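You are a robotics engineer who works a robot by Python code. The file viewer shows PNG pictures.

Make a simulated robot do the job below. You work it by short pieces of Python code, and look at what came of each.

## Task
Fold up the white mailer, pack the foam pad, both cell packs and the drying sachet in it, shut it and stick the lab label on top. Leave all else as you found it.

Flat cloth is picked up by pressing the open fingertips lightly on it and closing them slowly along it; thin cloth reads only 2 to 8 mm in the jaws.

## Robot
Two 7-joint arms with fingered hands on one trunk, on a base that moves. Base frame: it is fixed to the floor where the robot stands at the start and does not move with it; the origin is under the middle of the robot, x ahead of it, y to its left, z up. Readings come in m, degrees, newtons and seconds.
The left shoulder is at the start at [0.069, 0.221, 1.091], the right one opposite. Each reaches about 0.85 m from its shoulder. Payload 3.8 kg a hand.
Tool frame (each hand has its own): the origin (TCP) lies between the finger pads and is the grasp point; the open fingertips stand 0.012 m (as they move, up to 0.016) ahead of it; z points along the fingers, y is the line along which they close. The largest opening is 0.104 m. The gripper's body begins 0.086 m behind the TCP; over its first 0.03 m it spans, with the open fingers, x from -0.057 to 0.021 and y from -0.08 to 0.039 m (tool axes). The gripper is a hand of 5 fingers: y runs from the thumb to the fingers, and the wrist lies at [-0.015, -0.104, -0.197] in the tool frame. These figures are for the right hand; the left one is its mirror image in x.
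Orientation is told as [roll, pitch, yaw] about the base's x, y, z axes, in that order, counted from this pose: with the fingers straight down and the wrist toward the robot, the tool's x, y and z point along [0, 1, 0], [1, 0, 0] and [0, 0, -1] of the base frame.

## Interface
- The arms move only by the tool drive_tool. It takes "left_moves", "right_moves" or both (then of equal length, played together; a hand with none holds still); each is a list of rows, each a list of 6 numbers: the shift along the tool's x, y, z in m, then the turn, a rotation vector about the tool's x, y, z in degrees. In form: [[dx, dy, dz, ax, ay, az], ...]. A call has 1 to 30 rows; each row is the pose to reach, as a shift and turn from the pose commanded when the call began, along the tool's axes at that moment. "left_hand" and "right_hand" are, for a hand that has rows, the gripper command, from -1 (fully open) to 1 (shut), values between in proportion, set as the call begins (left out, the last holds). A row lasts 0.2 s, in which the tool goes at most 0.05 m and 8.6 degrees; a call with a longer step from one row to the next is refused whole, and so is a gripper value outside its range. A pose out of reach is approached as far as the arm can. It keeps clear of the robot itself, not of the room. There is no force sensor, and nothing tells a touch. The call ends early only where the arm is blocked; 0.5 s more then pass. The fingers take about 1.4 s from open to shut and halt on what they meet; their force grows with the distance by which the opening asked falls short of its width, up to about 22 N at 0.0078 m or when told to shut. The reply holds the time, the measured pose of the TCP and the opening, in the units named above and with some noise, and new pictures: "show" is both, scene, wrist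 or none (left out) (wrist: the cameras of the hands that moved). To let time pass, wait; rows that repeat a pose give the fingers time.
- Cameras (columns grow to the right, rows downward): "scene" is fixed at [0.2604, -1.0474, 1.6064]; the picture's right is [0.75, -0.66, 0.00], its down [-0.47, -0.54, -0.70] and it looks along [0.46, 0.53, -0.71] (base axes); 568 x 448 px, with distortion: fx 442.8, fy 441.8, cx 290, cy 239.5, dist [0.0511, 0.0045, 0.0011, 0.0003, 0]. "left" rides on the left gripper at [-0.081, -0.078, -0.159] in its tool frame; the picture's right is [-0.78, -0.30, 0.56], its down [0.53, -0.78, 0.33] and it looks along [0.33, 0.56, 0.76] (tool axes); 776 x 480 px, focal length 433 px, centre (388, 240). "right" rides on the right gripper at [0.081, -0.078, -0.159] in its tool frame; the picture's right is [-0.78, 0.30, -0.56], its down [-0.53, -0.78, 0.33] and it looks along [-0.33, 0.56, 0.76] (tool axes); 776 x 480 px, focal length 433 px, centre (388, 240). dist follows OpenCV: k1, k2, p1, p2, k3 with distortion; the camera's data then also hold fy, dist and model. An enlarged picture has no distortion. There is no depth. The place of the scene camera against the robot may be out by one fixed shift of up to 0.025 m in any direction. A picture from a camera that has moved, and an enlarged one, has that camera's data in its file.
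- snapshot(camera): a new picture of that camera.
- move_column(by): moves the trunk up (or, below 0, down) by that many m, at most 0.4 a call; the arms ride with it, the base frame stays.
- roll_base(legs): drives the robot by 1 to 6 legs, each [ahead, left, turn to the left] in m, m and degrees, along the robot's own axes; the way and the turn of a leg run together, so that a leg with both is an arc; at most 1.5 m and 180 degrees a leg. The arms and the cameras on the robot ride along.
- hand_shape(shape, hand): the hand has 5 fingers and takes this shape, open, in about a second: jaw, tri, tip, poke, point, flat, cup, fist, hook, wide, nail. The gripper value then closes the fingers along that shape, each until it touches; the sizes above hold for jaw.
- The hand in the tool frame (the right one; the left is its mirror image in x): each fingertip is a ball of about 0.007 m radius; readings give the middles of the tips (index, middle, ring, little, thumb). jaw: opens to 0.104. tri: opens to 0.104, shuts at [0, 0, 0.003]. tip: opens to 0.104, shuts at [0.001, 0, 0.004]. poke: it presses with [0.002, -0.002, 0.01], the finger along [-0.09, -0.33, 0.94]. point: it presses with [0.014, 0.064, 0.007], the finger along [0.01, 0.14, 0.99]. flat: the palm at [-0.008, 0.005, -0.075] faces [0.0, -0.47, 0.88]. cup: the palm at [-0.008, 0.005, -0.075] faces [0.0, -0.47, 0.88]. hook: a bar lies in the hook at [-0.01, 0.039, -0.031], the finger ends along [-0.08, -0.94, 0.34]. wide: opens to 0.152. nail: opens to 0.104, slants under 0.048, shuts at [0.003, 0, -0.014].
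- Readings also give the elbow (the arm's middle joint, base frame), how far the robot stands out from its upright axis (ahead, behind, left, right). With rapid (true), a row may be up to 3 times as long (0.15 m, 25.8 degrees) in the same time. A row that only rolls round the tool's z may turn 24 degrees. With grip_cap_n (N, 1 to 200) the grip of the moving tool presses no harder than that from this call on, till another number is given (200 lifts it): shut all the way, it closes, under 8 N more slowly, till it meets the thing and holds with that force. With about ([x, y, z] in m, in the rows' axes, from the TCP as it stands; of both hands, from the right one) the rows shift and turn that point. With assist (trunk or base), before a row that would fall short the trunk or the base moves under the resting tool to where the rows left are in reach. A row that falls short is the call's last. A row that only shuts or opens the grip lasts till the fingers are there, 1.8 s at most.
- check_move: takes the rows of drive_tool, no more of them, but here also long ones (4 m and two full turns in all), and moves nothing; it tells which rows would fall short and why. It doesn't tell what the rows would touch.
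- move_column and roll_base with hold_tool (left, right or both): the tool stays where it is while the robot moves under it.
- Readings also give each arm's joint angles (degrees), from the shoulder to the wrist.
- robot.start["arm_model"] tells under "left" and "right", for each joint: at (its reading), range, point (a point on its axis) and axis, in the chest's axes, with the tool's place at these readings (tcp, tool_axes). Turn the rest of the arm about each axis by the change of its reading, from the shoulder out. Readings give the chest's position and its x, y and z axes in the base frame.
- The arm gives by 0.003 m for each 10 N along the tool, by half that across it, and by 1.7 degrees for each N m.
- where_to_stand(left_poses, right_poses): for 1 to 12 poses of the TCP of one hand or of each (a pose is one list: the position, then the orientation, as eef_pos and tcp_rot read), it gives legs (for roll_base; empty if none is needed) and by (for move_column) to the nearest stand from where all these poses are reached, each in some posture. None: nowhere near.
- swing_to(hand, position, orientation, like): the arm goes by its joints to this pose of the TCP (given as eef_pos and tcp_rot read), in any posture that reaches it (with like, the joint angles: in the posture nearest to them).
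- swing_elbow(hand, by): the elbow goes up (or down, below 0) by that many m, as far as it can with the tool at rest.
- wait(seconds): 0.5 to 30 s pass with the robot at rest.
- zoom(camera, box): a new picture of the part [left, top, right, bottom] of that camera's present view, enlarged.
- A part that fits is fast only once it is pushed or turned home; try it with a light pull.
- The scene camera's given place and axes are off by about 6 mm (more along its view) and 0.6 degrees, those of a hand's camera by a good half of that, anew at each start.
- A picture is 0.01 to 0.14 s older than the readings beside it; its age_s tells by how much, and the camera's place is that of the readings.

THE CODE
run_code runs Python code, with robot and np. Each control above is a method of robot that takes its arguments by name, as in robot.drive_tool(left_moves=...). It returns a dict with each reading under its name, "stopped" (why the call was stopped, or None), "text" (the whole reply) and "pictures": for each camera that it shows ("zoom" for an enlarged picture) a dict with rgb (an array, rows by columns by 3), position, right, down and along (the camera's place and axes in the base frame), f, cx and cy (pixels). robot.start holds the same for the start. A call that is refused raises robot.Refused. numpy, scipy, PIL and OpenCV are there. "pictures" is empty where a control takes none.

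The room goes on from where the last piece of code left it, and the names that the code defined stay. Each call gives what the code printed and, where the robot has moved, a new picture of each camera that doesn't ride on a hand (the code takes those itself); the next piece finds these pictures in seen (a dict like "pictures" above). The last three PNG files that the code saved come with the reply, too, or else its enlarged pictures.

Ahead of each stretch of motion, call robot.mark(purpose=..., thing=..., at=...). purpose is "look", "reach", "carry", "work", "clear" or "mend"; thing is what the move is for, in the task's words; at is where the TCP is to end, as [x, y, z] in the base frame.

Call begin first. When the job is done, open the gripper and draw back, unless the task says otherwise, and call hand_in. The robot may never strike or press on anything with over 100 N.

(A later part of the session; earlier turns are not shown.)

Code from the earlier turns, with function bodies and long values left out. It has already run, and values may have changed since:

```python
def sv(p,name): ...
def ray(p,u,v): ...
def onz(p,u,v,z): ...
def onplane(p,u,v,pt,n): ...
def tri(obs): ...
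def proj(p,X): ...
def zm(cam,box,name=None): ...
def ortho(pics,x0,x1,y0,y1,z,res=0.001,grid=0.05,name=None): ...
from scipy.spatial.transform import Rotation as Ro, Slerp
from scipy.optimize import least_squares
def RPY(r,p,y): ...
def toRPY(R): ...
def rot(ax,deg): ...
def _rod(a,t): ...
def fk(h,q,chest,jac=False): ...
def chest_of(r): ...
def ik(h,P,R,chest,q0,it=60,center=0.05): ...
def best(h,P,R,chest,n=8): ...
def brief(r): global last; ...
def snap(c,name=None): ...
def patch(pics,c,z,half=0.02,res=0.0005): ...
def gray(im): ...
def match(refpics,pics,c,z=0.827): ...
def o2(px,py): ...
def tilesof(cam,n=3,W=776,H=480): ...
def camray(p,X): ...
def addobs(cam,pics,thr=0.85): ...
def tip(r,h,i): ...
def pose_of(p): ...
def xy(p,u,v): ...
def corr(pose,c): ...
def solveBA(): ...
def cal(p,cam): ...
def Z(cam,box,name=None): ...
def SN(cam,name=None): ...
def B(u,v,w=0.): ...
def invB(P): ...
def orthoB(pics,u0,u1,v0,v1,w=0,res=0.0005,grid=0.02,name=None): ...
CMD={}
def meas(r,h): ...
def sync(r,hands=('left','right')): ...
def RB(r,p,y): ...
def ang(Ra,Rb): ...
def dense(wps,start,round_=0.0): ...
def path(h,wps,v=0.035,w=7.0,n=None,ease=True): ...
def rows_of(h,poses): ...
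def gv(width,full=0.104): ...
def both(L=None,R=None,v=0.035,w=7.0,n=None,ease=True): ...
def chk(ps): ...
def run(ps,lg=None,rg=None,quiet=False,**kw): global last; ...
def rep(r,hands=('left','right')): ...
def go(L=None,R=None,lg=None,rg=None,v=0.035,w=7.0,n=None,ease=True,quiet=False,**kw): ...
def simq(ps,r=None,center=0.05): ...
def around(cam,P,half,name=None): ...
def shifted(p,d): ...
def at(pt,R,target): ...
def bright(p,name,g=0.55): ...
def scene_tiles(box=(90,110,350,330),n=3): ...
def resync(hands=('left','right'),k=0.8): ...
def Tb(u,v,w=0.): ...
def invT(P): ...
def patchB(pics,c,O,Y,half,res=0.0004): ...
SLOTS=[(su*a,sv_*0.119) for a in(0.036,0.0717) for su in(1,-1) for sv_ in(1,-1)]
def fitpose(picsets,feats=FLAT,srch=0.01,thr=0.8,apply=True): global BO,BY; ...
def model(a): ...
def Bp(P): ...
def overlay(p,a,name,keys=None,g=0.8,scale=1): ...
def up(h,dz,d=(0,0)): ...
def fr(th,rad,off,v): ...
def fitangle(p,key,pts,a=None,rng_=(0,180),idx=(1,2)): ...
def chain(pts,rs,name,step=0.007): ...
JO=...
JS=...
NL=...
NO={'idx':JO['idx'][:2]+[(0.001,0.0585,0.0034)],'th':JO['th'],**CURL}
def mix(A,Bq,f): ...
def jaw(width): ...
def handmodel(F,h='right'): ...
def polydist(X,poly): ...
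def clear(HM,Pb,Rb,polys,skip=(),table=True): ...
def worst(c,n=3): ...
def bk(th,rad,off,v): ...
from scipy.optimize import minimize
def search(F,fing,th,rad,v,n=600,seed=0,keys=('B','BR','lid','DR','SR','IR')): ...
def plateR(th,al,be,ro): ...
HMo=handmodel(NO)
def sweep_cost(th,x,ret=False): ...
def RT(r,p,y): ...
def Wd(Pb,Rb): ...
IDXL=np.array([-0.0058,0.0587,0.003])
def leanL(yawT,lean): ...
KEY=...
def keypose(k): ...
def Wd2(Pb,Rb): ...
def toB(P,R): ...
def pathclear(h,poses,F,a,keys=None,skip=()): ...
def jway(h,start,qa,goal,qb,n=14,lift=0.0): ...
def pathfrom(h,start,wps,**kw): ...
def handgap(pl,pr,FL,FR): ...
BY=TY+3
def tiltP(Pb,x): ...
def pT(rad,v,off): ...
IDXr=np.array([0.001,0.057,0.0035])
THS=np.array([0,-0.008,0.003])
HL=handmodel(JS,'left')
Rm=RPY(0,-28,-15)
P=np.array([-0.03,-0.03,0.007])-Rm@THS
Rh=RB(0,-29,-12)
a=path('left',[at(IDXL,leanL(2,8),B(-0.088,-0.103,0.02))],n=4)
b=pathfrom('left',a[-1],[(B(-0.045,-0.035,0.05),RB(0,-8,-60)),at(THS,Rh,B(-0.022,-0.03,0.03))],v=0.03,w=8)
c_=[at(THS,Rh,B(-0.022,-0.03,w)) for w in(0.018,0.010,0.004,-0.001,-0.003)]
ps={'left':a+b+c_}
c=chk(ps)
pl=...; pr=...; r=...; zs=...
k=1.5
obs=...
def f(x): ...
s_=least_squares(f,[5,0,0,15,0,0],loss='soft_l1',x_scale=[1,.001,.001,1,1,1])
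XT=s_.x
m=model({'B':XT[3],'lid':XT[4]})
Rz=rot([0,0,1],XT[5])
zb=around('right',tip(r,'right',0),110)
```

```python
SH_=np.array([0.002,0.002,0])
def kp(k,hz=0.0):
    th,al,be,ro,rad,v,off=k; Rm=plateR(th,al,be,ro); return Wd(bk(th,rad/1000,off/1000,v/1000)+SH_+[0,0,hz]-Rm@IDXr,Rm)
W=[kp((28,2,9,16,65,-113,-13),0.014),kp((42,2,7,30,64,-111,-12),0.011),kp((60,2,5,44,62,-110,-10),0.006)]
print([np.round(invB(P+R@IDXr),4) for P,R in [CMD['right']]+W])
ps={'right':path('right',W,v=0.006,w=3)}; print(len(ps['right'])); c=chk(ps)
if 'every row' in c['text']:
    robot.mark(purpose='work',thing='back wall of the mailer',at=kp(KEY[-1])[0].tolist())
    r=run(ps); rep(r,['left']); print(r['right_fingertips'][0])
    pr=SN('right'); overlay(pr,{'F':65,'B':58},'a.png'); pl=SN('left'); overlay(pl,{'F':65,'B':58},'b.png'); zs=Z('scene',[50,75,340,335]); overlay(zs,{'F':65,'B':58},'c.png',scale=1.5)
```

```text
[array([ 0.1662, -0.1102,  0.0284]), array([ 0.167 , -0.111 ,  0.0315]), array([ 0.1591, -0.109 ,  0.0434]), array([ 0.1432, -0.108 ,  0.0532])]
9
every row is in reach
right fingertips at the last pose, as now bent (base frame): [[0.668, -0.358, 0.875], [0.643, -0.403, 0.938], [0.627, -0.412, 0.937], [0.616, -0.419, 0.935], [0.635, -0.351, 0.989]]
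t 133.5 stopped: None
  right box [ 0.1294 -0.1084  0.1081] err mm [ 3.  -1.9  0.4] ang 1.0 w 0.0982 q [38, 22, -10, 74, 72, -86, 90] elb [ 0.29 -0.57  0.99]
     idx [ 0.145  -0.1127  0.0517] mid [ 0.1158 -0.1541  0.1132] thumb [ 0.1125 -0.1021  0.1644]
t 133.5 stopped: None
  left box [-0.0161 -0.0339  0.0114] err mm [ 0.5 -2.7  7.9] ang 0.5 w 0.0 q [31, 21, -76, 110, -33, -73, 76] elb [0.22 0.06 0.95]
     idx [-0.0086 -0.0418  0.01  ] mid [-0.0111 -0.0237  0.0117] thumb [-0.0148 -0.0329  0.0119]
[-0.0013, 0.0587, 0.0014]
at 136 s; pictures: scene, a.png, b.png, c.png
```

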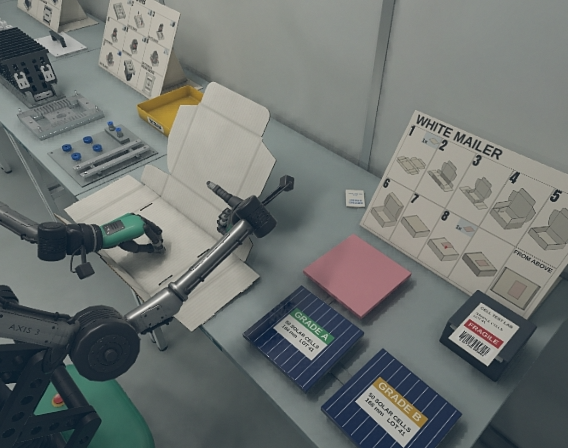

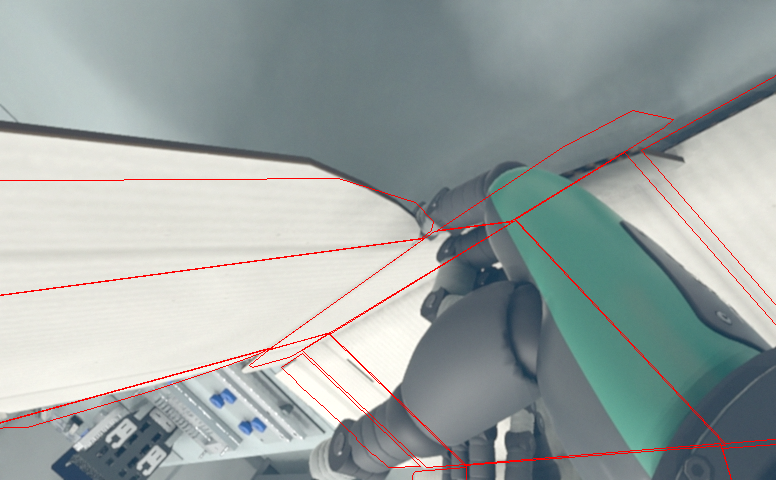

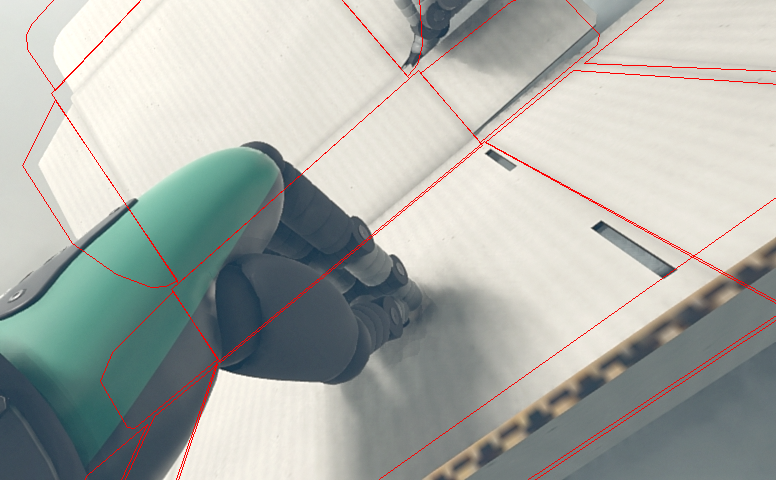

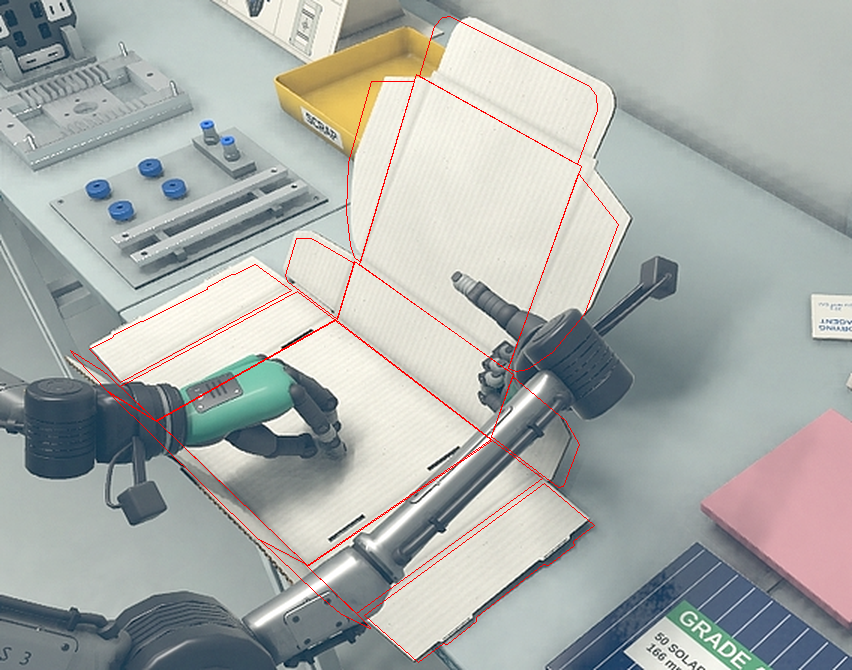

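```python
SH_=np.array([0.001,0.002,0])
W=[kp((76,2,4,55,62,-109,-9),0.003),kp((92,3,5,61,62,-108,-9),0.001),kp((108,5,4,62,61,-108,-9)),kp((122,7,1,58,60,-108,-9))]
ps={'right':path('right',W,v=0.008,w=6)}; print(len(ps['right'])); c=chk(ps); simq(ps)
if 'every row' in c['text']:
    r=run(ps); rep(r,['left']); print(r['right_fingertips'][0])
    pr=SN('right'); overlay(pr,{'F':78,'B':118},'a.png'); pl=SN('left'); overlay(pl,{'F':78,'B':118},'b.png'); zs=Z('scene',[30,65,330,335]); overlay(zs,{'F':78,'B':118},'c.png',scale=1.5)
```

```text
17
every row is in reach
right fingertips at the last pose, as now bent (base frame): [[0.606, -0.362, 0.877], [0.544, -0.408, 0.901], [0.535, -0.417, 0.889], [0.529, -0.425, 0.88], [0.498, -0.357, 0.928]]
right end [  1.  32.  -5. 104.  89. -48.  45.] worst (32, 0, array([ 37.,  26., -15.,  76.,  78., -83.,  91.])) emax 0.0000 elbow zmin 0.95
t 142.3 stopped: None
  right box [ 0.029  -0.1034  0.083 ] err mm [ 2.4 -0.2  4.8] ang 1.3 w 0.0982 q [1, 19, 4, 104, 79, -58, 43] elb [ 0.12 -0.56  0.93]
     idx [ 0.0831 -0.1091  0.0574] mid [ 0.0169 -0.1496  0.0808] thumb [-0.0242 -0.0954  0.1075]
t 142.3 stopped: None
  left box [-0.017 -0.033  0.009] err mm [-0.4 -1.8  5.5] ang 0.5 w 0.0 q [31, 21, -76, 110, -33, -73, 76] elb [0.22 0.06 0.95]
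     idx [-0.0094 -0.0409  0.0076] mid [-0.0111 -0.0232  0.0074] thumb [-0.0156 -0.032   0.0095]
[-0.0006, 0.0601, 0.0018]
at 144 s; pictures: scene, a.png, b.png, c.png
```

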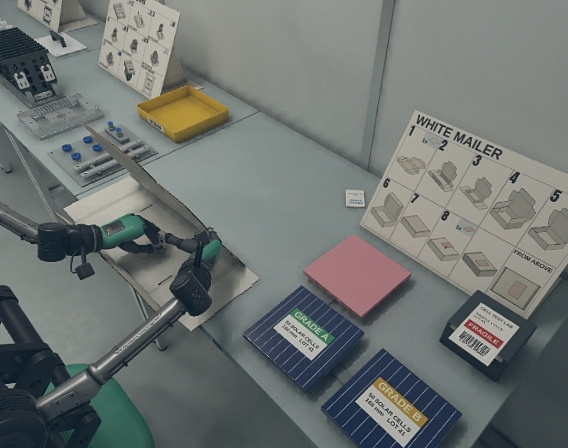

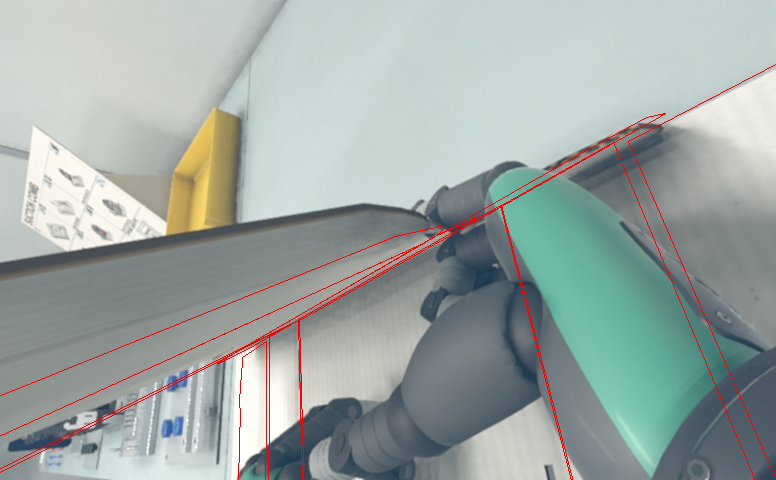

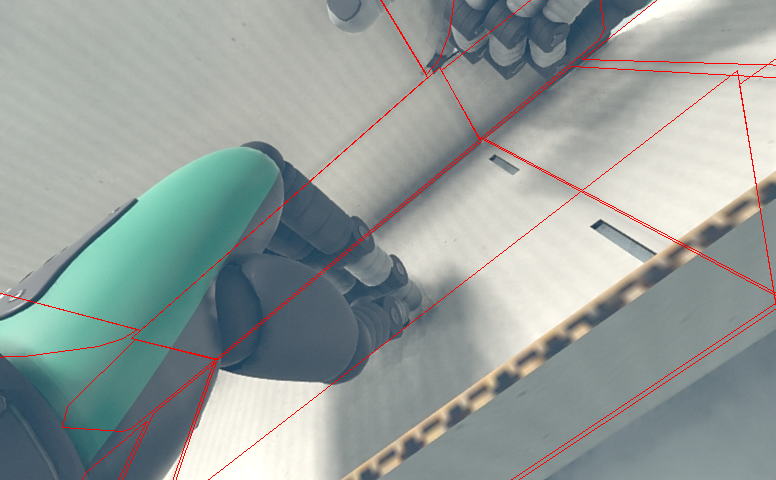

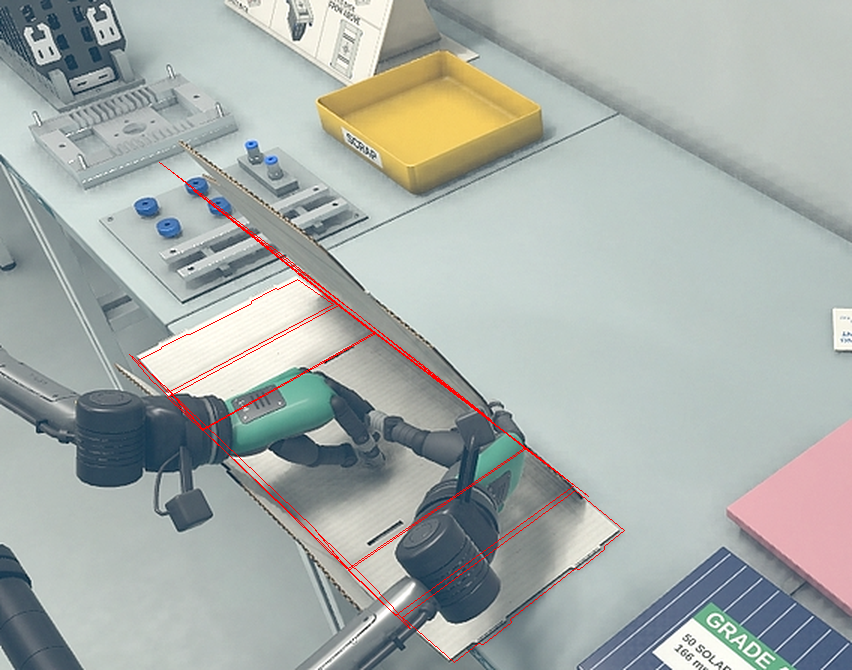

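```python
kend=(141,21,-19,36,59,-110,0)
for kk in [(132,12,-6,50,59,-108,-6),kend]:
    P,R=kp(kk); print(worst(clear(HMo,*toB(P,R),{a:p for a,p in model({'B':kk[0],'F':72}).items() if a in('BR','lid','DR','FR','F','tuck')}),5))
W=[kp((132,12,-6,50,59,-108,-6)),kp((141,20,-17,38,59,-110,-4)),kp(kend)]
ps={'right':path('right',W,v=0.006,w=5)}; print(len(ps['right'])); c=chk(ps)
if 'every row' in c['text']:
    r=run(ps); rep(r,['left']); print(r['right_fingertips'][0])
    pr=SN('right'); overlay(pr,{'F':72,'B':138},'a.png'); pl=SN('left'); overlay(pl,{'F':72,'B':138},'b.png'); zs=Z('scene',[30,65,330,335]); overlay(zs,{'F':72,'B':138},'c.png',scale=1.5)
```

```text
[('DR', 'idx', -1), ('BR', 'idx', 1), ('lid', 'idx', 2), ('table', 'lit', 12), ('FR', 'wrist', 27)]
[('DR', 'idx', -3), ('lid', 'idx', -3), ('BR', 'idx', -2), ('table', 'lit', 4), ('FR', 'wrist', 23)]
13
every row is in reach
right fingertips at the last pose, as now bent (base frame): [[0.585, -0.365, 0.861], [0.525, -0.419, 0.864], [0.526, -0.434, 0.853], [0.528, -0.445, 0.847], [0.469, -0.379, 0.838]]
t 149.5 stopped: None
  right box [ 0.0033 -0.1131  0.0288] err mm [2.6 0.4 3.2] ang 0.8 w 0.0982 q [-4, 18, 6, 100, 88, -56, -13] elb [ 0.1  -0.56  0.92]
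     idx [ 0.0654 -0.1095  0.042 ] mid [-0.0022 -0.1589  0.0417] thumb [-0.0545 -0.1145  0.0167]
t 149.5 stopped: None
  left box [-0.0168 -0.0329  0.0089] err mm [-0.3 -1.7  5.4] ang 0.5 w 0.0 q [31, 21, -76, 110, -33, -73, 76] elb [0.22 0.06 0.95]
     idx [-0.0093 -0.0408  0.0075] mid [-0.0122 -0.0227  0.0071] thumb [-0.0155 -0.0319  0.0094]
[0.0012, 0.0635, 0.0013]
at 151 s; pictures: scene, a.png, b.png, c.png
```

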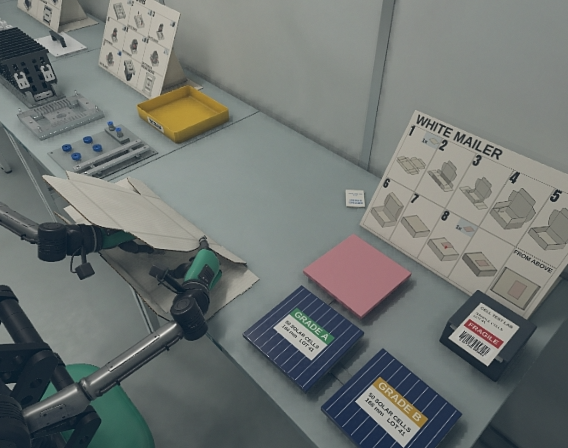

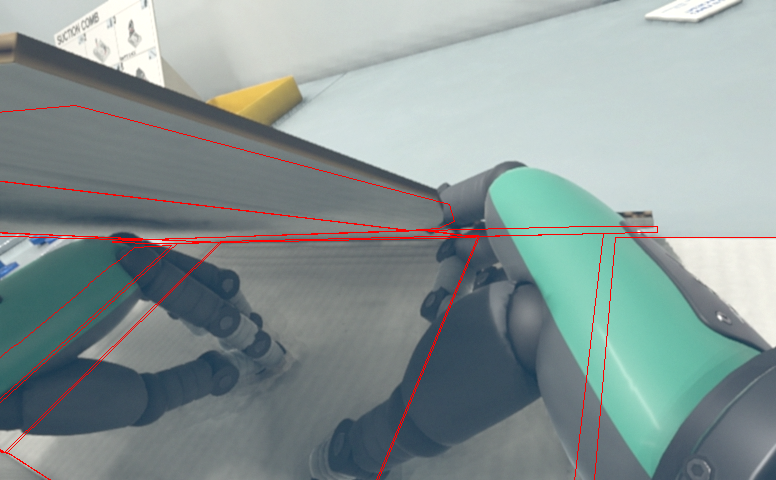

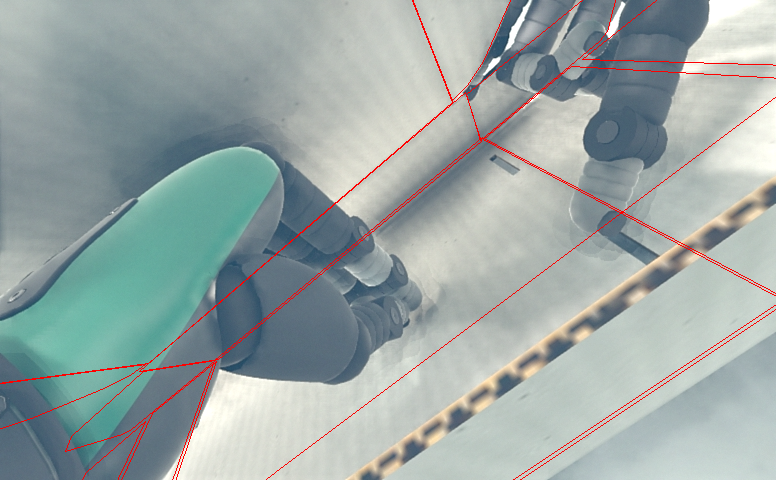

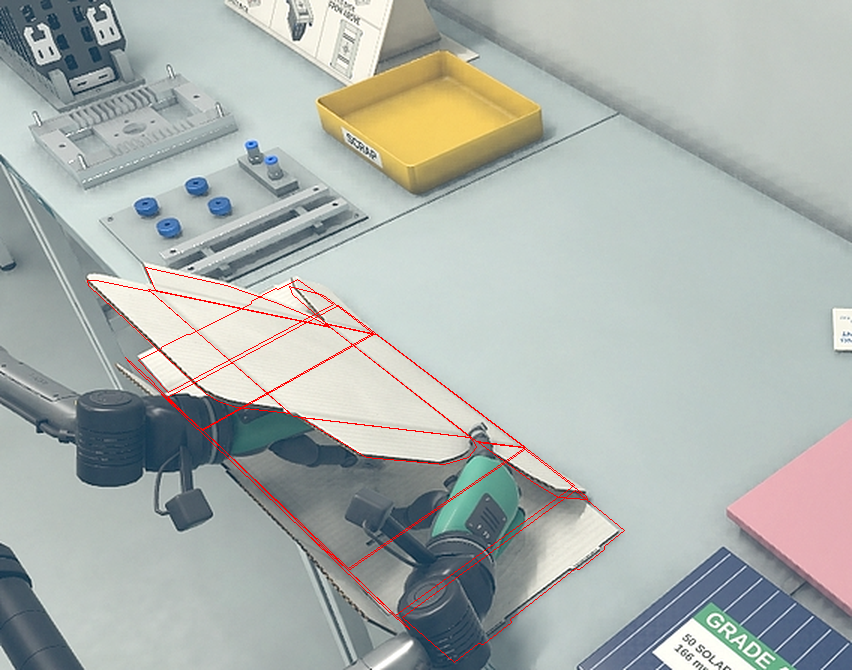

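```python
W=[kp((132,12,-6,50,59,-109,-8)),kp((122,7,1,58,60,-110,-9)),kp((108,5,4,62,61,-110,-9)),kp((92,3,5,61,62,-111,-10)),kp((78,2,4,56,63,-113,-11)),kp((70,2,4,52,64,-116,-13))]
ps={'right':path('right',W,v=0.015,w=8)}; print(len(ps['right']))
robot.mark(purpose='clear',thing='back wall of the mailer',at=W[-1][0].tolist())
r=run(ps); rep(r,['left']); print(r['right_fingertips'][0])
pr=SN('right'); overlay(pr,{'F':72,'B':68},'a.png'); pl=SN('left'); overlay(pl,{'F':72,'B':68},'b.png'); zs=Z('scene',[30,65,330,335]); overlay(zs,{'F':72,'B':68},'c.png',scale=1.5)
```

```text
16
t 155.3 stopped: None
  right box [ 0.1193 -0.1128  0.1085] err mm [1.4 0.6 0.4] ang 0.1 w 0.0975 q [36, 24, -10, 76, 75, -86, 88] elb [ 0.28 -0.57  0.98]
     idx [ 0.1371 -0.1152  0.0543] mid [ 0.1062 -0.1587  0.1123] thumb [ 0.101  -0.108   0.1645]
t 155.3 stopped: None
  left box [-0.017  -0.033   0.0089] err mm [-0.4 -1.8  5.4] ang 0.5 w 0.0 q [31, 21, -76, 110, -33, -73, 76] elb [0.22 0.06 0.95]
     idx [-0.0094 -0.0409  0.0075] mid [-0.0123 -0.0228  0.0071] thumb [-0.0156 -0.032   0.0094]
[0.0001, 0.0571, 0.0017]
at 157 s; pictures: scene, a.png, b.png, c.png
```

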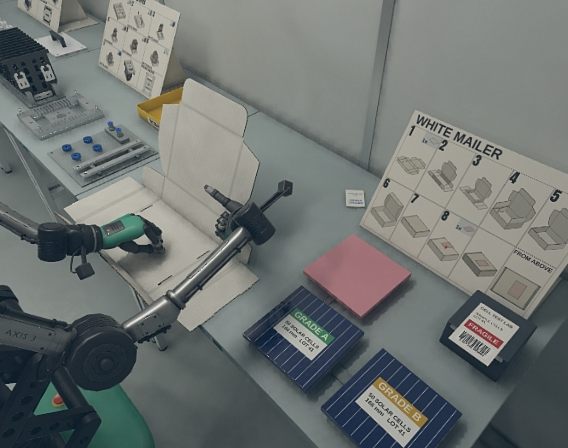

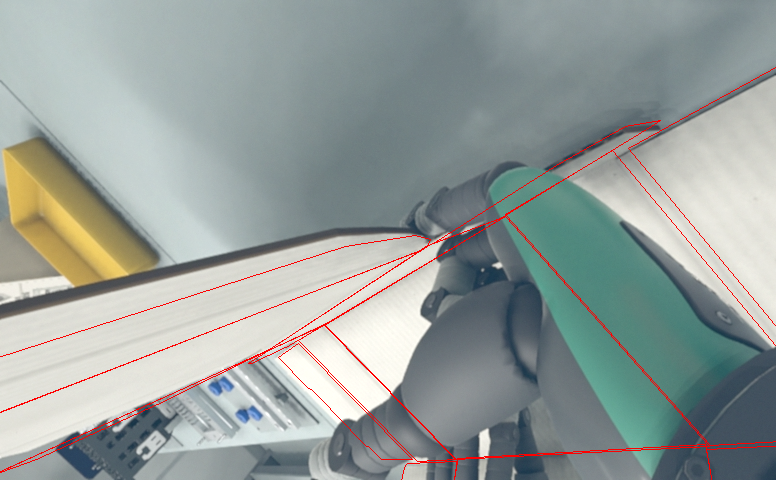

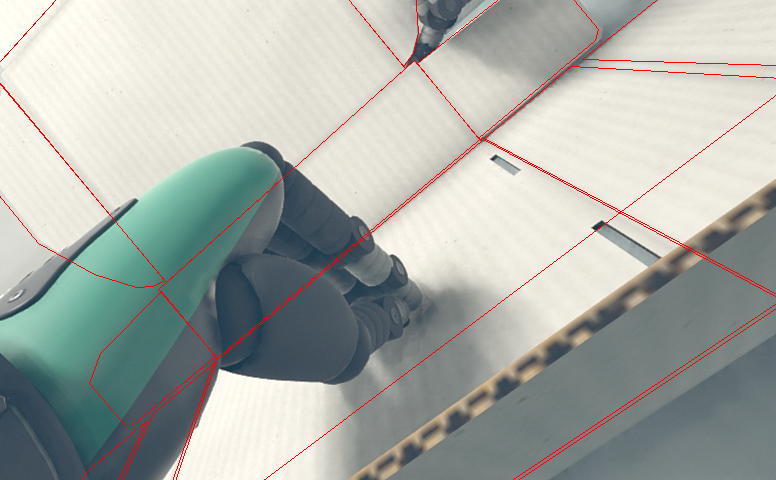

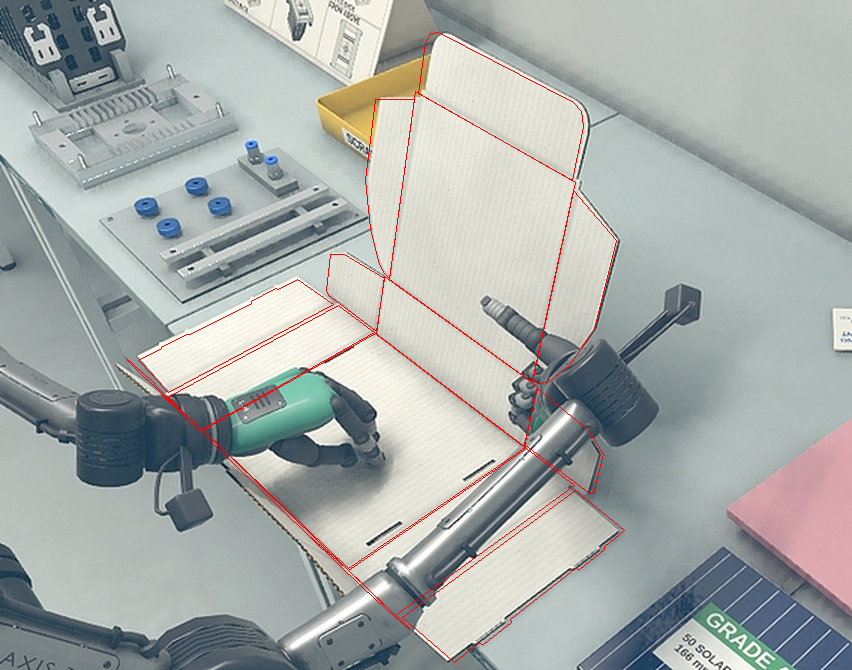

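```python
fitpose([[SN('left'),Z('left',[440,110,720,290])],[SN('scene'),Z('scene',[130,240,270,350])]],feats=SLOTS+[(0.095,-0.268),(-0.095,-0.268)])
U_,V_,W_=np.eye(3)
def earpt(which,side,th,phi,rho,s,off):
    su=1 if which=='B' else -1; t,f=np.radians([th,phi]); d=su*U_*np.cos(t)+W_*np.sin(t); n=W_*np.cos(t)-su*U_*np.sin(t)
    d2=side*V_*np.cos(f)+n*np.sin(f); n2=n*np.cos(f)-side*V_*np.sin(f)
    return np.array([su*.1015,side*.1225,-.0015])+d*rho+d2*s+n2*off
WR=np.array([-0.015,-0.104,-0.197])
def optR(h,F,pt,C,state,Rprev,contact=(),other=None,Rgoal=None,wg=0.004,ws=0.01,keys=None,marg0=6,extra=None,starts=((0,0,0),),table=True):
    A,nm=handmodel(F,h); polys={k:p for k,p in model(state).items() if k!='base' and(keys is None or k in keys)}
    marg=np.where(np.isin(nm,['cam','wrist']),20,marg0).astype(float); isc=np.zeros(len(nm),bool)
    for c in contact: isc|=np.char.startswith(nm,c)&(np.linalg.norm(A[:,:3]-pt,axis=1)<0.03)
    marg[isc]=-1
    def cost(x,ret=False):
        Rm=Ro.from_rotvec(np.radians(x)).as_matrix()@Rprev; P=C-Rm@pt; X=P+A[:,:3]@Rm.T
        D=np.array([polydist(X,p)-A[:,3] for p in polys.values()]).min(0)*1000
        c=(np.minimum(D-marg,0)**2).sum()+ws*(x@x)
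        if table: c+=(np.minimum((X[:,2]-A[:,3])*1000-np.where(nm=='wrist',45,np.where(isc,-4,6)),0)**2).sum()
        if other is not None: c+=(np.minimum((np.linalg.norm(X[:,None]-other[:,:3],axis=2)-A[:,3:4]-other[:,3]).min(1)*1000-15,0)**2).sum()
        if Rgoal is not None: c+=wg*ang(Rm,Rgoal)**2
        if extra: c+=extra(P,Rm)
        return (P,Rm,worst(clear((A,nm),P,Rm,polys),3)) if ret else c
    s_=min((minimize(cost,np.array(x0,float),method='L-BFGS-B',options=dict(maxfun=250,eps=0.05)) for x0 in starts),key=lambda a:a.fun)
    return (*cost(s_.x,True),s_.fun)
def spheres(h,F,Pb,Rb):
    A,nm=handmodel(F,h); return np.c_[Pb+A[:,:3]@Rb.T,A[:,3]]
HOLD=(np.array([0.012,0.072,0.001]),RPY(0,0,-38)); OL=spheres('left',JO,HOLD[0]+[0,0,0.008],HOLD[1])
Rp=toB(*CMD['right'])[1]; EAR_BR=[]
Rg=RPY(25,0,40)
for phi,s in((-2,0.082),(20,0.08),(45,0.078),(70,0.075),(95,0.075),(120,0.075),(138,0.075),(150,0.075)):
    C=earpt('B',-1,67,phi,0.04,s,-0.009)
    P,Rp2,w_,c=optR('right',NO,IDXr,C,{'B':67,'F':70,'BR':phi},Rp,('idx',),OL,Rg,keys=('B','BR','lid','DR','FR','F'))
    print(phi,np.round(C,3),'rpy',np.round(toRPY(Rp2)),'dR %.0f cost %.0f'%(ang(Rp,Rp2),c),'wrist',np.round(P+Rp2@WR,2),w_); Rp=Rp2; EAR_BR.append((P,Rp))
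```

```text
10 matches; resid mm [('l', 1.6, 2.0), ('l', 0.8, 1.6), ('l', 1.6, 1.6), ('s', -3.1, -2.0), ('s', -0.4, -0.0), ('s', -0.4, -0.0), ('s', 0.1, -2.4), ('s', 0.0, -0.0), ('s', -0.4, -0.0), ('s', 0.0, -1.6)]
box in table frame [-0.1545 -0.0143  0.    ] yaw 2.07
-2 [ 0.128 -0.204  0.031] rpy [67. 47. -1.] dR 33 cost 39 wrist [ 0.06 -0.39  0.19] [('BR', 'idx', 0), ('table', 'idx_tip', 26), ('DR', 'idx_tip', 72)]
20 [ 0.1   -0.201  0.043] rpy [57. 31.  8.] dR 24 cost 20 wrist [ 0.04 -0.39  0.21] [('BR', 'idx_tip', 2), ('table', 'idx_tip', 38), ('DR', 'idx_tip', 70)]
45 [ 0.072 -0.184  0.054] rpy [49. 21. 16.] dR 17 cost 10 wrist [ 0.01 -0.37  0.22] [('BR', 'idx_tip', 1), ('table', 'idx_tip', 50), ('B', 'idx_tip', 69)]
70 [ 0.055 -0.157  0.062] rpy [43. 14. 22.] dR 12 cost 5 wrist [-0.   -0.34  0.23] [('BR', 'idx_tip', 1), ('table', 'idx_tip', 57), ('B', 'idx_tip', 66)]
95 [ 0.048 -0.125  0.065] rpy [38.  9. 27.] dR 9 cost 3 wrist [-0.01 -0.31  0.24] [('BR', 'idx_tip', 0), ('table', 'idx_tip', 61), ('FR', 'th_tip', 65)]
120 [ 0.053 -0.093  0.062] rpy [35.  6. 30.] dR 6 cost 1 wrist [-0.01 -0.27  0.23] [('BR', 'idx_tip', -1), ('table', 'idx_tip', 58), ('B', 'idx_tip', 60)]
138 [ 0.065 -0.073  0.058] rpy [32.  4. 33.] dR 4 cost 1 wrist [ 0.01 -0.25  0.23] [('BR', 'idx_tip', -1), ('B', 'idx_tip', 47), ('DR', 'lit', 49)]
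150 [ 0.075 -0.062  0.053] rpy [30.  3. 35.] dR 3 cost 0 wrist [ 0.02 -0.24  0.23] [('BR', 'idx_tip', -1), ('DR', 'lit', 36), ('B', 'idx_tip', 36)]
at 160 s; pictures: 411_zoom.png, 413_zoom.png
```

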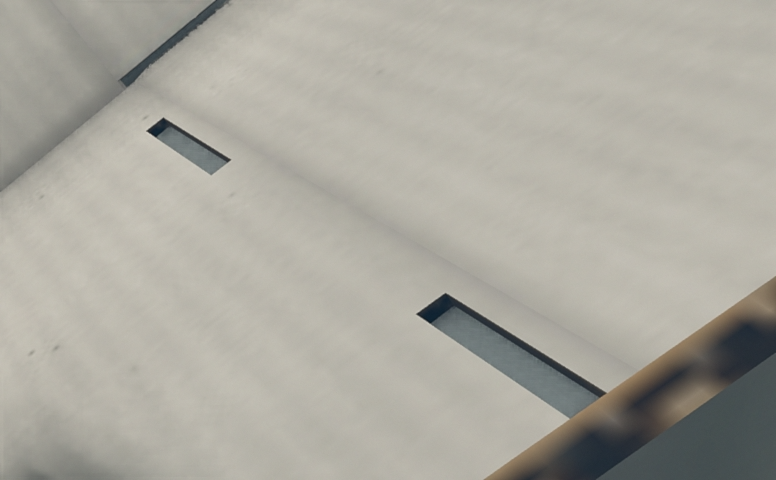

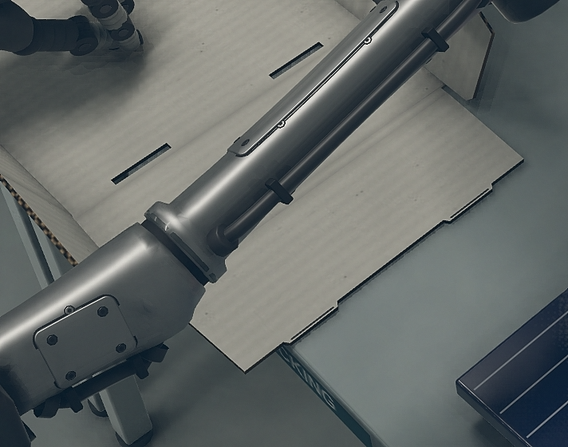

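```python
def shB(h): return invB(fk(h,last[h+'_joint angles'],chest_of(last))[2][1])
SHR=shB('right'); print(SHR)
reachR=lambda P,Rm:min(np.linalg.norm(P+Rm@WR-SHR)*1000-325,0)**2
TH=np.array([0.0004,-0.0346,-0.0107])
Rp=RPY(10,-20,65); EAR_FR=[]; Rg=RPY(0,-22,85)
for phi,s in((-8,0.08),(15,0.078),(40,0.076),(65,0.075),(90,0.075),(115,0.075),(135,0.075),(150,0.075)):
    C=earpt('F',-1,71,phi,0.042,s,-0.0095)
    P,Rp2,w_,c=optR('right',NL,TH,C,{'B':67,'F':71,'BR':82,'FR':phi},Rp,('th_tip',),OL,Rg,keys=('B','BR','FR','F'),extra=reachR,marg0=4)
    print(phi,np.round(C,3),'rpy',np.round(toRPY(Rp2)),'dR %.0f cost %.0f'%(ang(Rp,Rp2),c),'wrist',np.round(P+Rp2@WR,2),w_); Rp=Rp2; EAR_FR.append((P,Rp))
```

```text
[-0.417  -0.1779  0.3752]
-8 [-0.135 -0.2    0.032] rpy [  6. -26.  57.] dR 12 cost 6 wrist [-0.18 -0.34  0.17] [('FR', 'th_tip', 0), ('F', 'idx', 23), ('table', 'th', 26)]
15 [-0.105 -0.2    0.042] rpy [  4. -25.  65.] dR 8 cost 2 wrist [-0.14 -0.34  0.18] [('FR', 'th_tip', 0), ('table', 'th', 37), ('F', 'idx_tip', 41)]
40 [-0.076 -0.187  0.052] rpy [  3. -25.  71.] dR 5 cost 1 wrist [-0.1  -0.33  0.19] [('FR', 'th_tip', 1), ('table', 'th', 47), ('BR', 'lit', 55)]
65 [-0.055 -0.163  0.059] rpy [  2. -24.  75.] dR 4 cost 1 wrist [-0.07 -0.3   0.2 ] [('FR', 'th_tip', 1), ('BR', 'lit', 32), ('table', 'th_tip', 54)]
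90 [-0.044 -0.132  0.063] rpy [  1. -23.  78.] dR 3 cost 0 wrist [-0.05 -0.27  0.21] [('FR', 'th_tip', 1), ('BR', 'lit', 34), ('table', 'th_tip', 58)]
115 [-0.047 -0.099  0.062] rpy [  1. -23.  80.] dR 2 cost 0 wrist [-0.05 -0.24  0.21] [('FR', 'th_tip', 1), ('BR', 'lit', 53), ('table', 'th_tip', 57)]
135 [-0.059 -0.076  0.058] rpy [  1. -23.  81.] dR 1 cost 0 wrist [-0.06 -0.21  0.2 ] [('FR', 'th_tip', 1), ('F', 'th', 47), ('table', 'th_tip', 53)]
150 [-0.072 -0.062  0.053] rpy [  0. -22.  82.] dR 1 cost 0 wrist [-0.07 -0.2   0.2 ] [('FR', 'th_tip', 0), ('F', 'th', 33), ('table', 'th_tip', 48)]
at 160 s; pictures: none, as the robot has not moved
```

```python
Rc=CMD['right'][1]; tipc=invB(CMD['right'][0]+Rc@IDXr)
P0,R0_=Wd(*EAR_BR[0]); first=(P0+rot([0,0,1],BY)@np.array([0.006,0,-0.001]),R0_)
Rw=[at(IDXr,Rc,Bp(tipc+[0.003,-0.085,0.002])),first]
Hw=Wd(*HOLD)
Lw=[up('left',0.03,(0.01,0.005)),(Hw[0]+[0,0,0.03],Hw[1]),Hw]
ps=both(L=Lw,R=Rw,v=0.02,w=6); print(len(ps['left']))
print(pathclear('right',ps['right'],NO,{'B':67,'F':71},keys=['B','BR','DR','lid'])); print(pathclear('left',ps['left'],jaw(0.07),{'B':67,'F':71},keys=['F','FL'])); c=chk(ps); simq(ps)
if 'every row' in c['text']:
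    robot.mark(purpose='reach',thing='right back ear of the mailer',at=first[0].tolist())
    r=run(ps,lg=gv(0.098)); print(r['right_fingertips'][0],r['left_fingertips'])
    pr=SN('right'); overlay(pr,{'F':71,'B':66},'a.png'); pl=SN('left'); overlay(pl,{'F':71,'B':66},'b.png'); zs=Z('scene',[30,65,330,335]); overlay(zs,{'F':71,'B':66},'c.png',scale=1.5)
```

```text
12
[('BR', 'idx', 5), ('BR', 'idx_tip', 6), ('BR', 'idx_tip', 7), ('BR', 'idx_tip', 8), ('BR', 'idx_tip', 9), ('BR', 'idx_tip', 9), ('BR', 'idx_tip', 9), ('BR', 'idx_tip', 10), ('BR', 'idx', 10), ('BR', 'mid', 10), ('BR', 'mid', 9), ('BR', 'mid', 8)]
[('table', 'th_tip', -12), ('table', 'th_tip', 1), ('table', 'th_tip', 7), ('table', 'th_tip', 10), ('table', 'th_tip', 12), ('table', 'th_tip', 14), ('table', 'th_tip', 17), ('table', 'th_tip', 20), ('table', 'th_tip', 22), ('table', 'mid_tip', 20), ('table', 'mid_tip', 5), ('table', 'mid_tip', -7)]
every row is in reach
left fingertips at the last pose, as now bent (base frame): [[0.523, -0.193, 0.821], [0.529, -0.176, 0.823], [0.54, -0.165, 0.826], [0.551, -0.153, 0.838], [0.523, -0.185, 0.826]]
right fingertips at the last pose, as now bent (base frame): [[0.664, -0.453, 0.854], [0.632, -0.503, 0.907], [0.622, -0.517, 0.901], [0.616, -0.528, 0.897], [0.585, -0.457, 0.94]]
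left end [ 41.  39. -59. 111.  35. -61.  26.] worst (25, 5, array([ 30.,  31., -58., 119.,   1., -67.,  46.])) emax 0.0000 elbow zmin 0.94
right end [ 44.  41. -30.  62.  98. -79.  43.] worst (32, 0, array([ 37.,  28., -14.,  75.,  81., -83.,  88.])) emax 0.0000 elbow zmin 0.99
t 165.3 stopped: None
  left box [0.0134 0.0716 0.0086] err mm [ 1.4 -0.4  7.6] ang 1.2 w 0.0966 q [48, 43, -68, 112, 36, -58, 32] elb [0.26 0.16 1.04]
     idx [0.0528 0.0335 0.0058] mid [0.0641 0.0462 0.0063] thumb [-0.0321  0.1074  0.0059]
  right box [ 0.095  -0.2073  0.0734] err mm [-0.7 -0.4  1.5] ang 0.4 w 0.0975 q [39, 30, -8, 62, 78, -90, 43] elb [ 0.28 -0.6   1.01]
     idx [ 0.1336 -0.2066  0.0313] mid [ 0.098  -0.2541  0.083 ] thumb [ 0.0546 -0.2059  0.1165]
[0.0001, 0.0571, 0.0017] [[-0.0057, 0.0544, 0.004], [0.0113, 0.0555, 0.0035], [0.0285, 0.0572, -0.0001], [0.043, 0.0545, -0.0181], [0.0001, -0.058, 0.0015]]
at 167 s; pictures: scene, a.png, b.png, c.png
```

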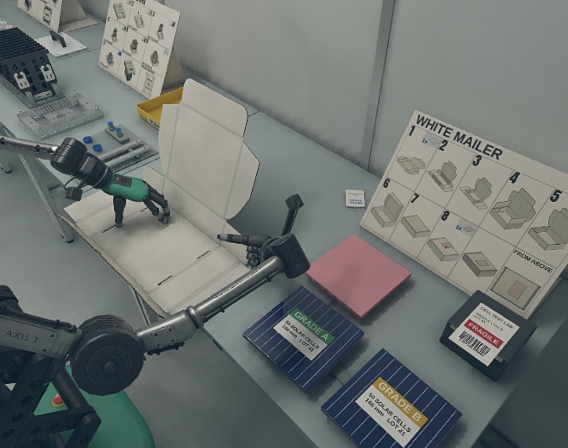

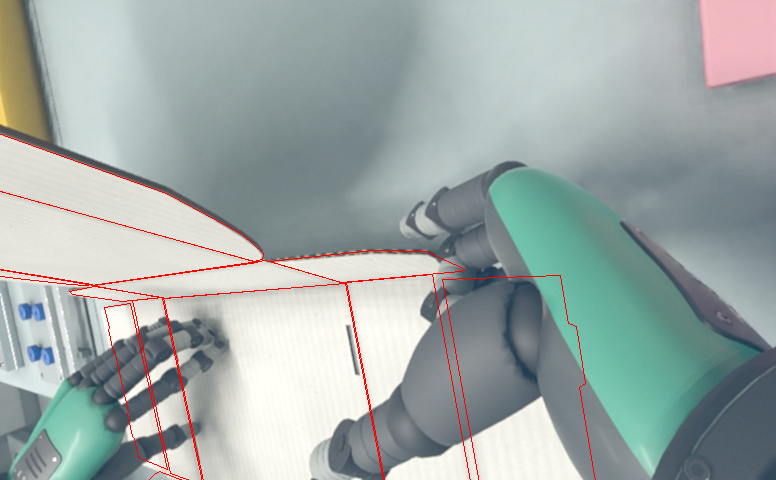

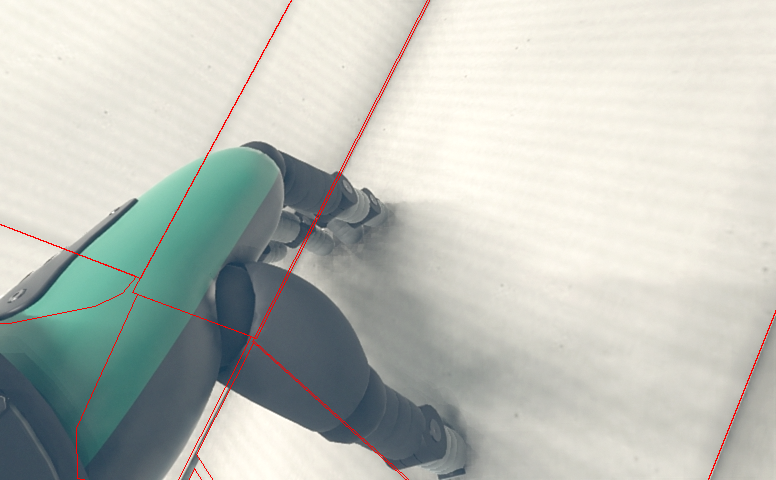

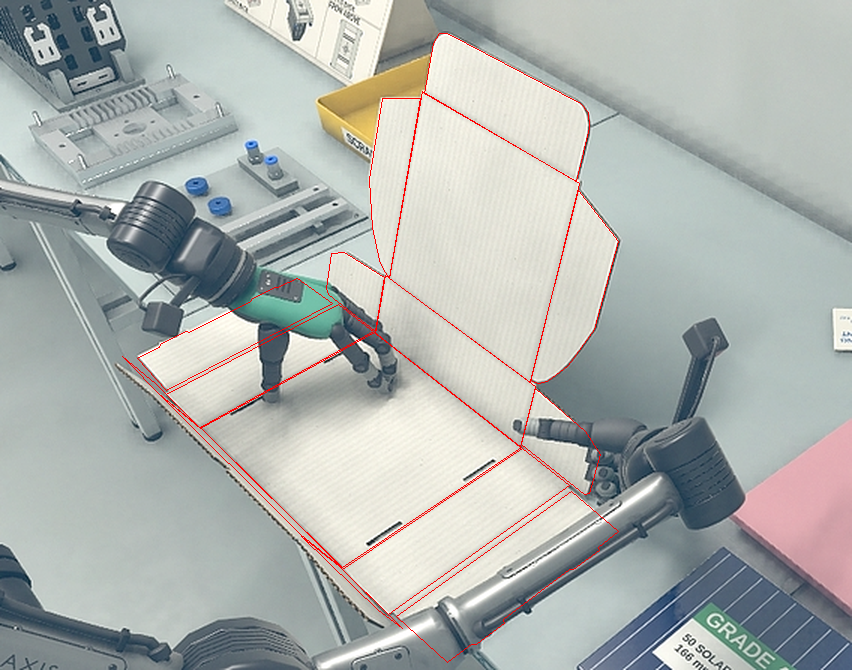

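```python
print('front',fitangle(zs,'F',[(243/1.5,497/1.5),(300/1.5,555/1.5)],rng_=(30,100)))
W=[Wd(*p) for p in EAR_BR]
ps={'right':path('right',W,v=0.02,w=8)}; print(len(ps['right'])); c=chk(ps); simq(ps)
if 'every row' in c['text']:
    robot.mark(purpose='work',thing='right back ear of the mailer',at=W[-1][0].tolist())
    r=run(ps); print(r['right_fingertips'][0])
    st={'F':64,'B':66,'BR':148}
    pr=SN('right'); overlay(pr,st,'a.png'); pl=SN('left'); overlay(pl,st,'b.png'); zs=Z('scene',[30,65,330,335]); overlay(zs,st,'c.png',scale=1.5)
```

```text
front (np.float64(0.07730025676872646), np.float64(61.5))
15
every row is in reach
right fingertips at the last pose, as now bent (base frame): [[0.597, -0.314, 0.879], [0.57, -0.377, 0.92], [0.579, -0.392, 0.919], [0.586, -0.403, 0.92], [0.506, -0.388, 0.885]]
right end [ 38.  45. -38.  95.  85. -65.  -1.] worst (28, 0, array([ 38.,  34., -13.,  65.,  84., -87.,  42.])) emax 0.0000 elbow zmin 1.01
t 172.9 stopped: None
  right box [ 0.032  -0.0963  0.0582] err mm [ 1.7  0.3 -0.3] ang 0.5 w 0.09 q [28, 30, -18, 95, 70, -80, -4] elb [ 0.25 -0.6   0.98]
     idx [ 0.0805 -0.0616  0.0542] mid [ 0.048  -0.1234  0.0943] thumb [-0.0166 -0.1299  0.0609]
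[0.0002, 0.0598, 0.001]
at 175 s; pictures: scene, a.png, b.png, c.png
```

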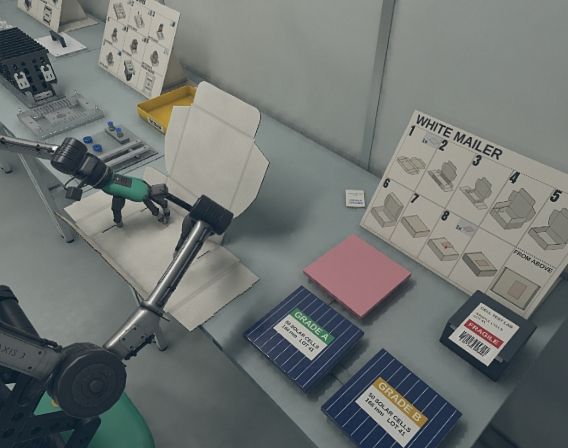

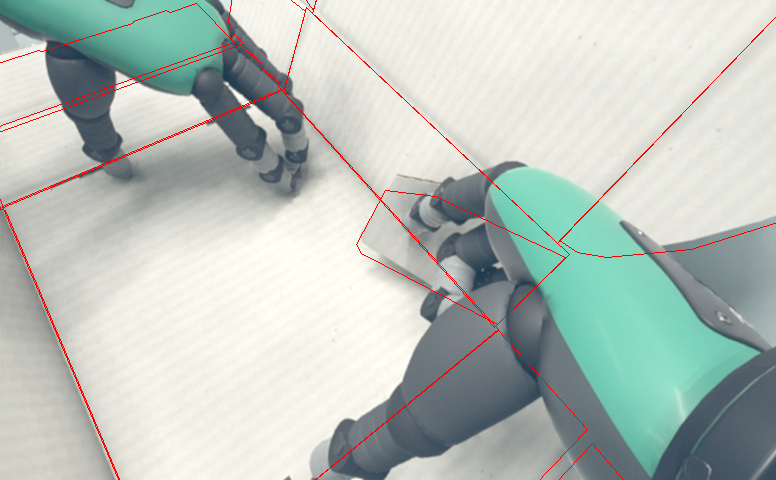

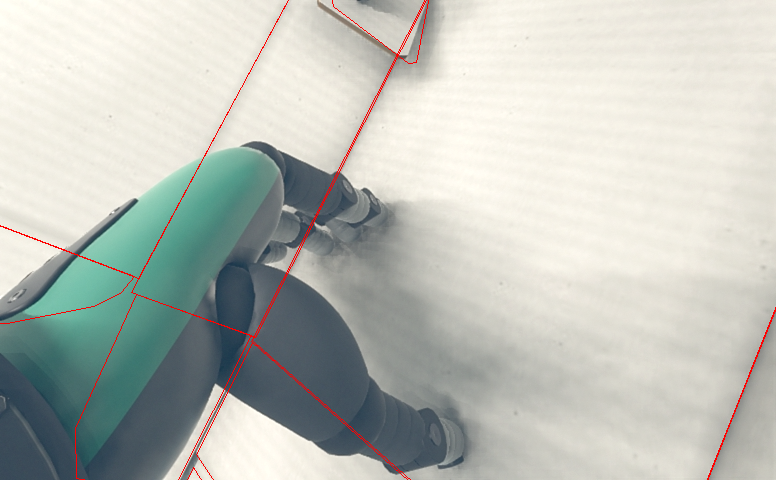

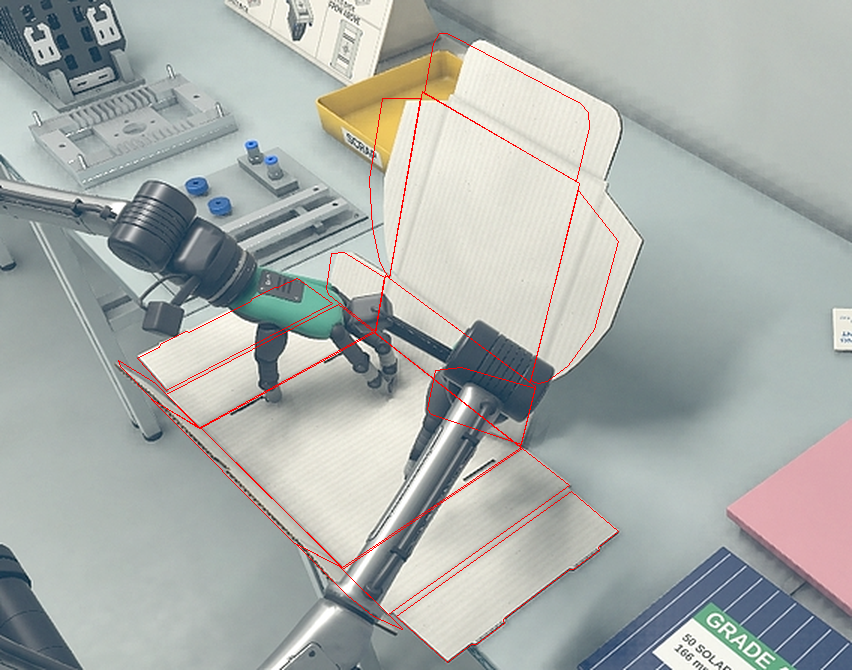

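```python
Rp=RPY(10,-20,62); EAR_FR=[]; Rg=RPY(0,-22,85)
for phi,s,tf in((-8,0.08,62),(15,0.078,66),(40,0.076,68),(65,0.075,66),(90,0.075,63),(112,0.075,60),(130,0.075,58),(143,0.075,57)):
    C=earpt('F',-1,tf,phi,0.04,s,-0.0095)
    P,Rp2,w_,c=optR('right',NL,TH,C,{'B':64,'F':tf,'BR':82,'FR':phi},Rp,('th_tip',),OL,Rg,keys=('B','BR','FR','F'),extra=reachR,marg0=4)
    print(phi,np.round(C,3),'rpy',np.round(toRPY(Rp2)),'cost %.0f'%c,w_); Rp=Rp2; EAR_FR.append((P,Rp))
P0,R0_=EAR_FR[0]
W=[Wd(EAR_BR[6][0],EAR_BR[7][1]),Wd(EAR_BR[5][0]+[0,0,0.004],EAR_BR[7][1]),Wd(np.array([0.0,-0.17,0.085]),RPY(22,-8,45)),Wd(P0+[-0.014,-0.012,0.05],R0_),Wd(P0+[-0.008,0,0],R0_)]
ps={'right':path('right',W,v=0.03,w=7)}; print(len(ps['right'])); print(pathclear('right',ps['right'],NL,{'B':64,'F':62,'BR':82},keys=['FR','F'])); c=chk(ps); simq(ps)
if 'every row' in c['text']:
    robot.mark(purpose='reach',thing='right front ear of the mailer',at=W[-1][0].tolist())
    run({'right':ps['right'][:3]},quiet=True) if False else None
    r=run(ps,rg=gv(0.054)); print(r['right_fingertips'])
    st={'F':62,'B':64,'BR':80}
    pr=SN('right'); overlay(pr,st,'a.png'); pl=SN('left'); overlay(pl,st,'b.png'); zs=Z('scene',[90,150,330,340]); overlay(zs,st,'c.png',scale=1.5)
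```

```text
-8 [-0.138 -0.2    0.024] rpy [  5. -30.  54.] cost 7 [('FR', 'th_tip', 0), ('table', 'th', 17), ('F', 'idx', 29)]
15 [-0.108 -0.2    0.04 ] rpy [  3. -28.  63.] cost 3 [('FR', 'th_tip', 0), ('table', 'th', 33), ('F', 'idx_tip', 44)]
40 [-0.078 -0.187  0.051] rpy [  2. -26.  70.] cost 1 [('FR', 'th_tip', 1), ('table', 'th', 46), ('BR', 'lit', 61)]
65 [-0.059 -0.163  0.061] rpy [  1. -25.  74.] cost 1 [('FR', 'th_tip', 1), ('BR', 'lit', 40), ('table', 'th', 56)]
90 [-0.053 -0.132  0.068] rpy [  1. -24.  77.] cost 0 [('FR', 'th_tip', 1), ('BR', 'lit', 45), ('table', 'th_tip', 63)]
112 [-0.058 -0.103  0.07 ] rpy [  0. -24.  79.] cost 0 [('FR', 'th_tip', 1), ('F', 'th', 60), ('BR', 'lit', 62)]
130 [-0.069 -0.082  0.066] rpy [  0. -23.  81.] cost 0 [('FR', 'th_tip', 1), ('F', 'th', 51), ('table', 'th_tip', 61)]
143 [-0.079 -0.068  0.061] rpy [  0. -23.  82.] cost 0 [('FR', 'th_tip', 0), ('F', 'th', 41), ('table', 'th_tip', 56)]
12
[('table', 'idx_tip', 68), ('table', 'idx_tip', 78), ('table', 'th_tip', 83), ('table', 'th_tip', 84), ('table', 'th_tip', 85), ('FR', 'th', 62), ('FR', 'th', 39), ('FR', 'th_tip', 24), ('FR', 'th_tip', 20), ('FR', 'th_tip', 18), ('FR', 'th_tip', 12), ('FR', 'mid', 4)]
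every row is in reach
right fingertips at the last pose, as now bent (base frame): [[0.428, -0.393, 0.884], [0.398, -0.466, 0.895], [0.409, -0.479, 0.899], [0.417, -0.489, 0.904], [0.375, -0.48, 0.826]]
right end [-27.  25.  20. 123.  94. -67. -68.] worst (16, 9, array([-30.,  30.,  25., 128.,  98., -66., -63.])) emax 0.0000 elbow zmin 0.97
t 179.9 stopped: None
  right box [-0.127  -0.169   0.0322] err mm [-0.7  2.4  0.1] ang 0.4 w 0.054 q [-27, 24, 20, 124, 93, -67, -68] elb [-0.   -0.6   0.96]
     idx [-0.1119 -0.1495  0.0562] mid [-0.1319 -0.1982  0.0698] thumb [-0.1468 -0.1985  0.0232]
[[-0.0002, 0.0333, -0.0085], [-0.0096, -0.0043, -0.0467], [-0.0243, -0.0076, -0.056], [-0.0362, -0.0073, -0.0626], [-0.0003, -0.0353, -0.01]]
at 180 s; pictures: scene, a.png, b.png, c.png
```

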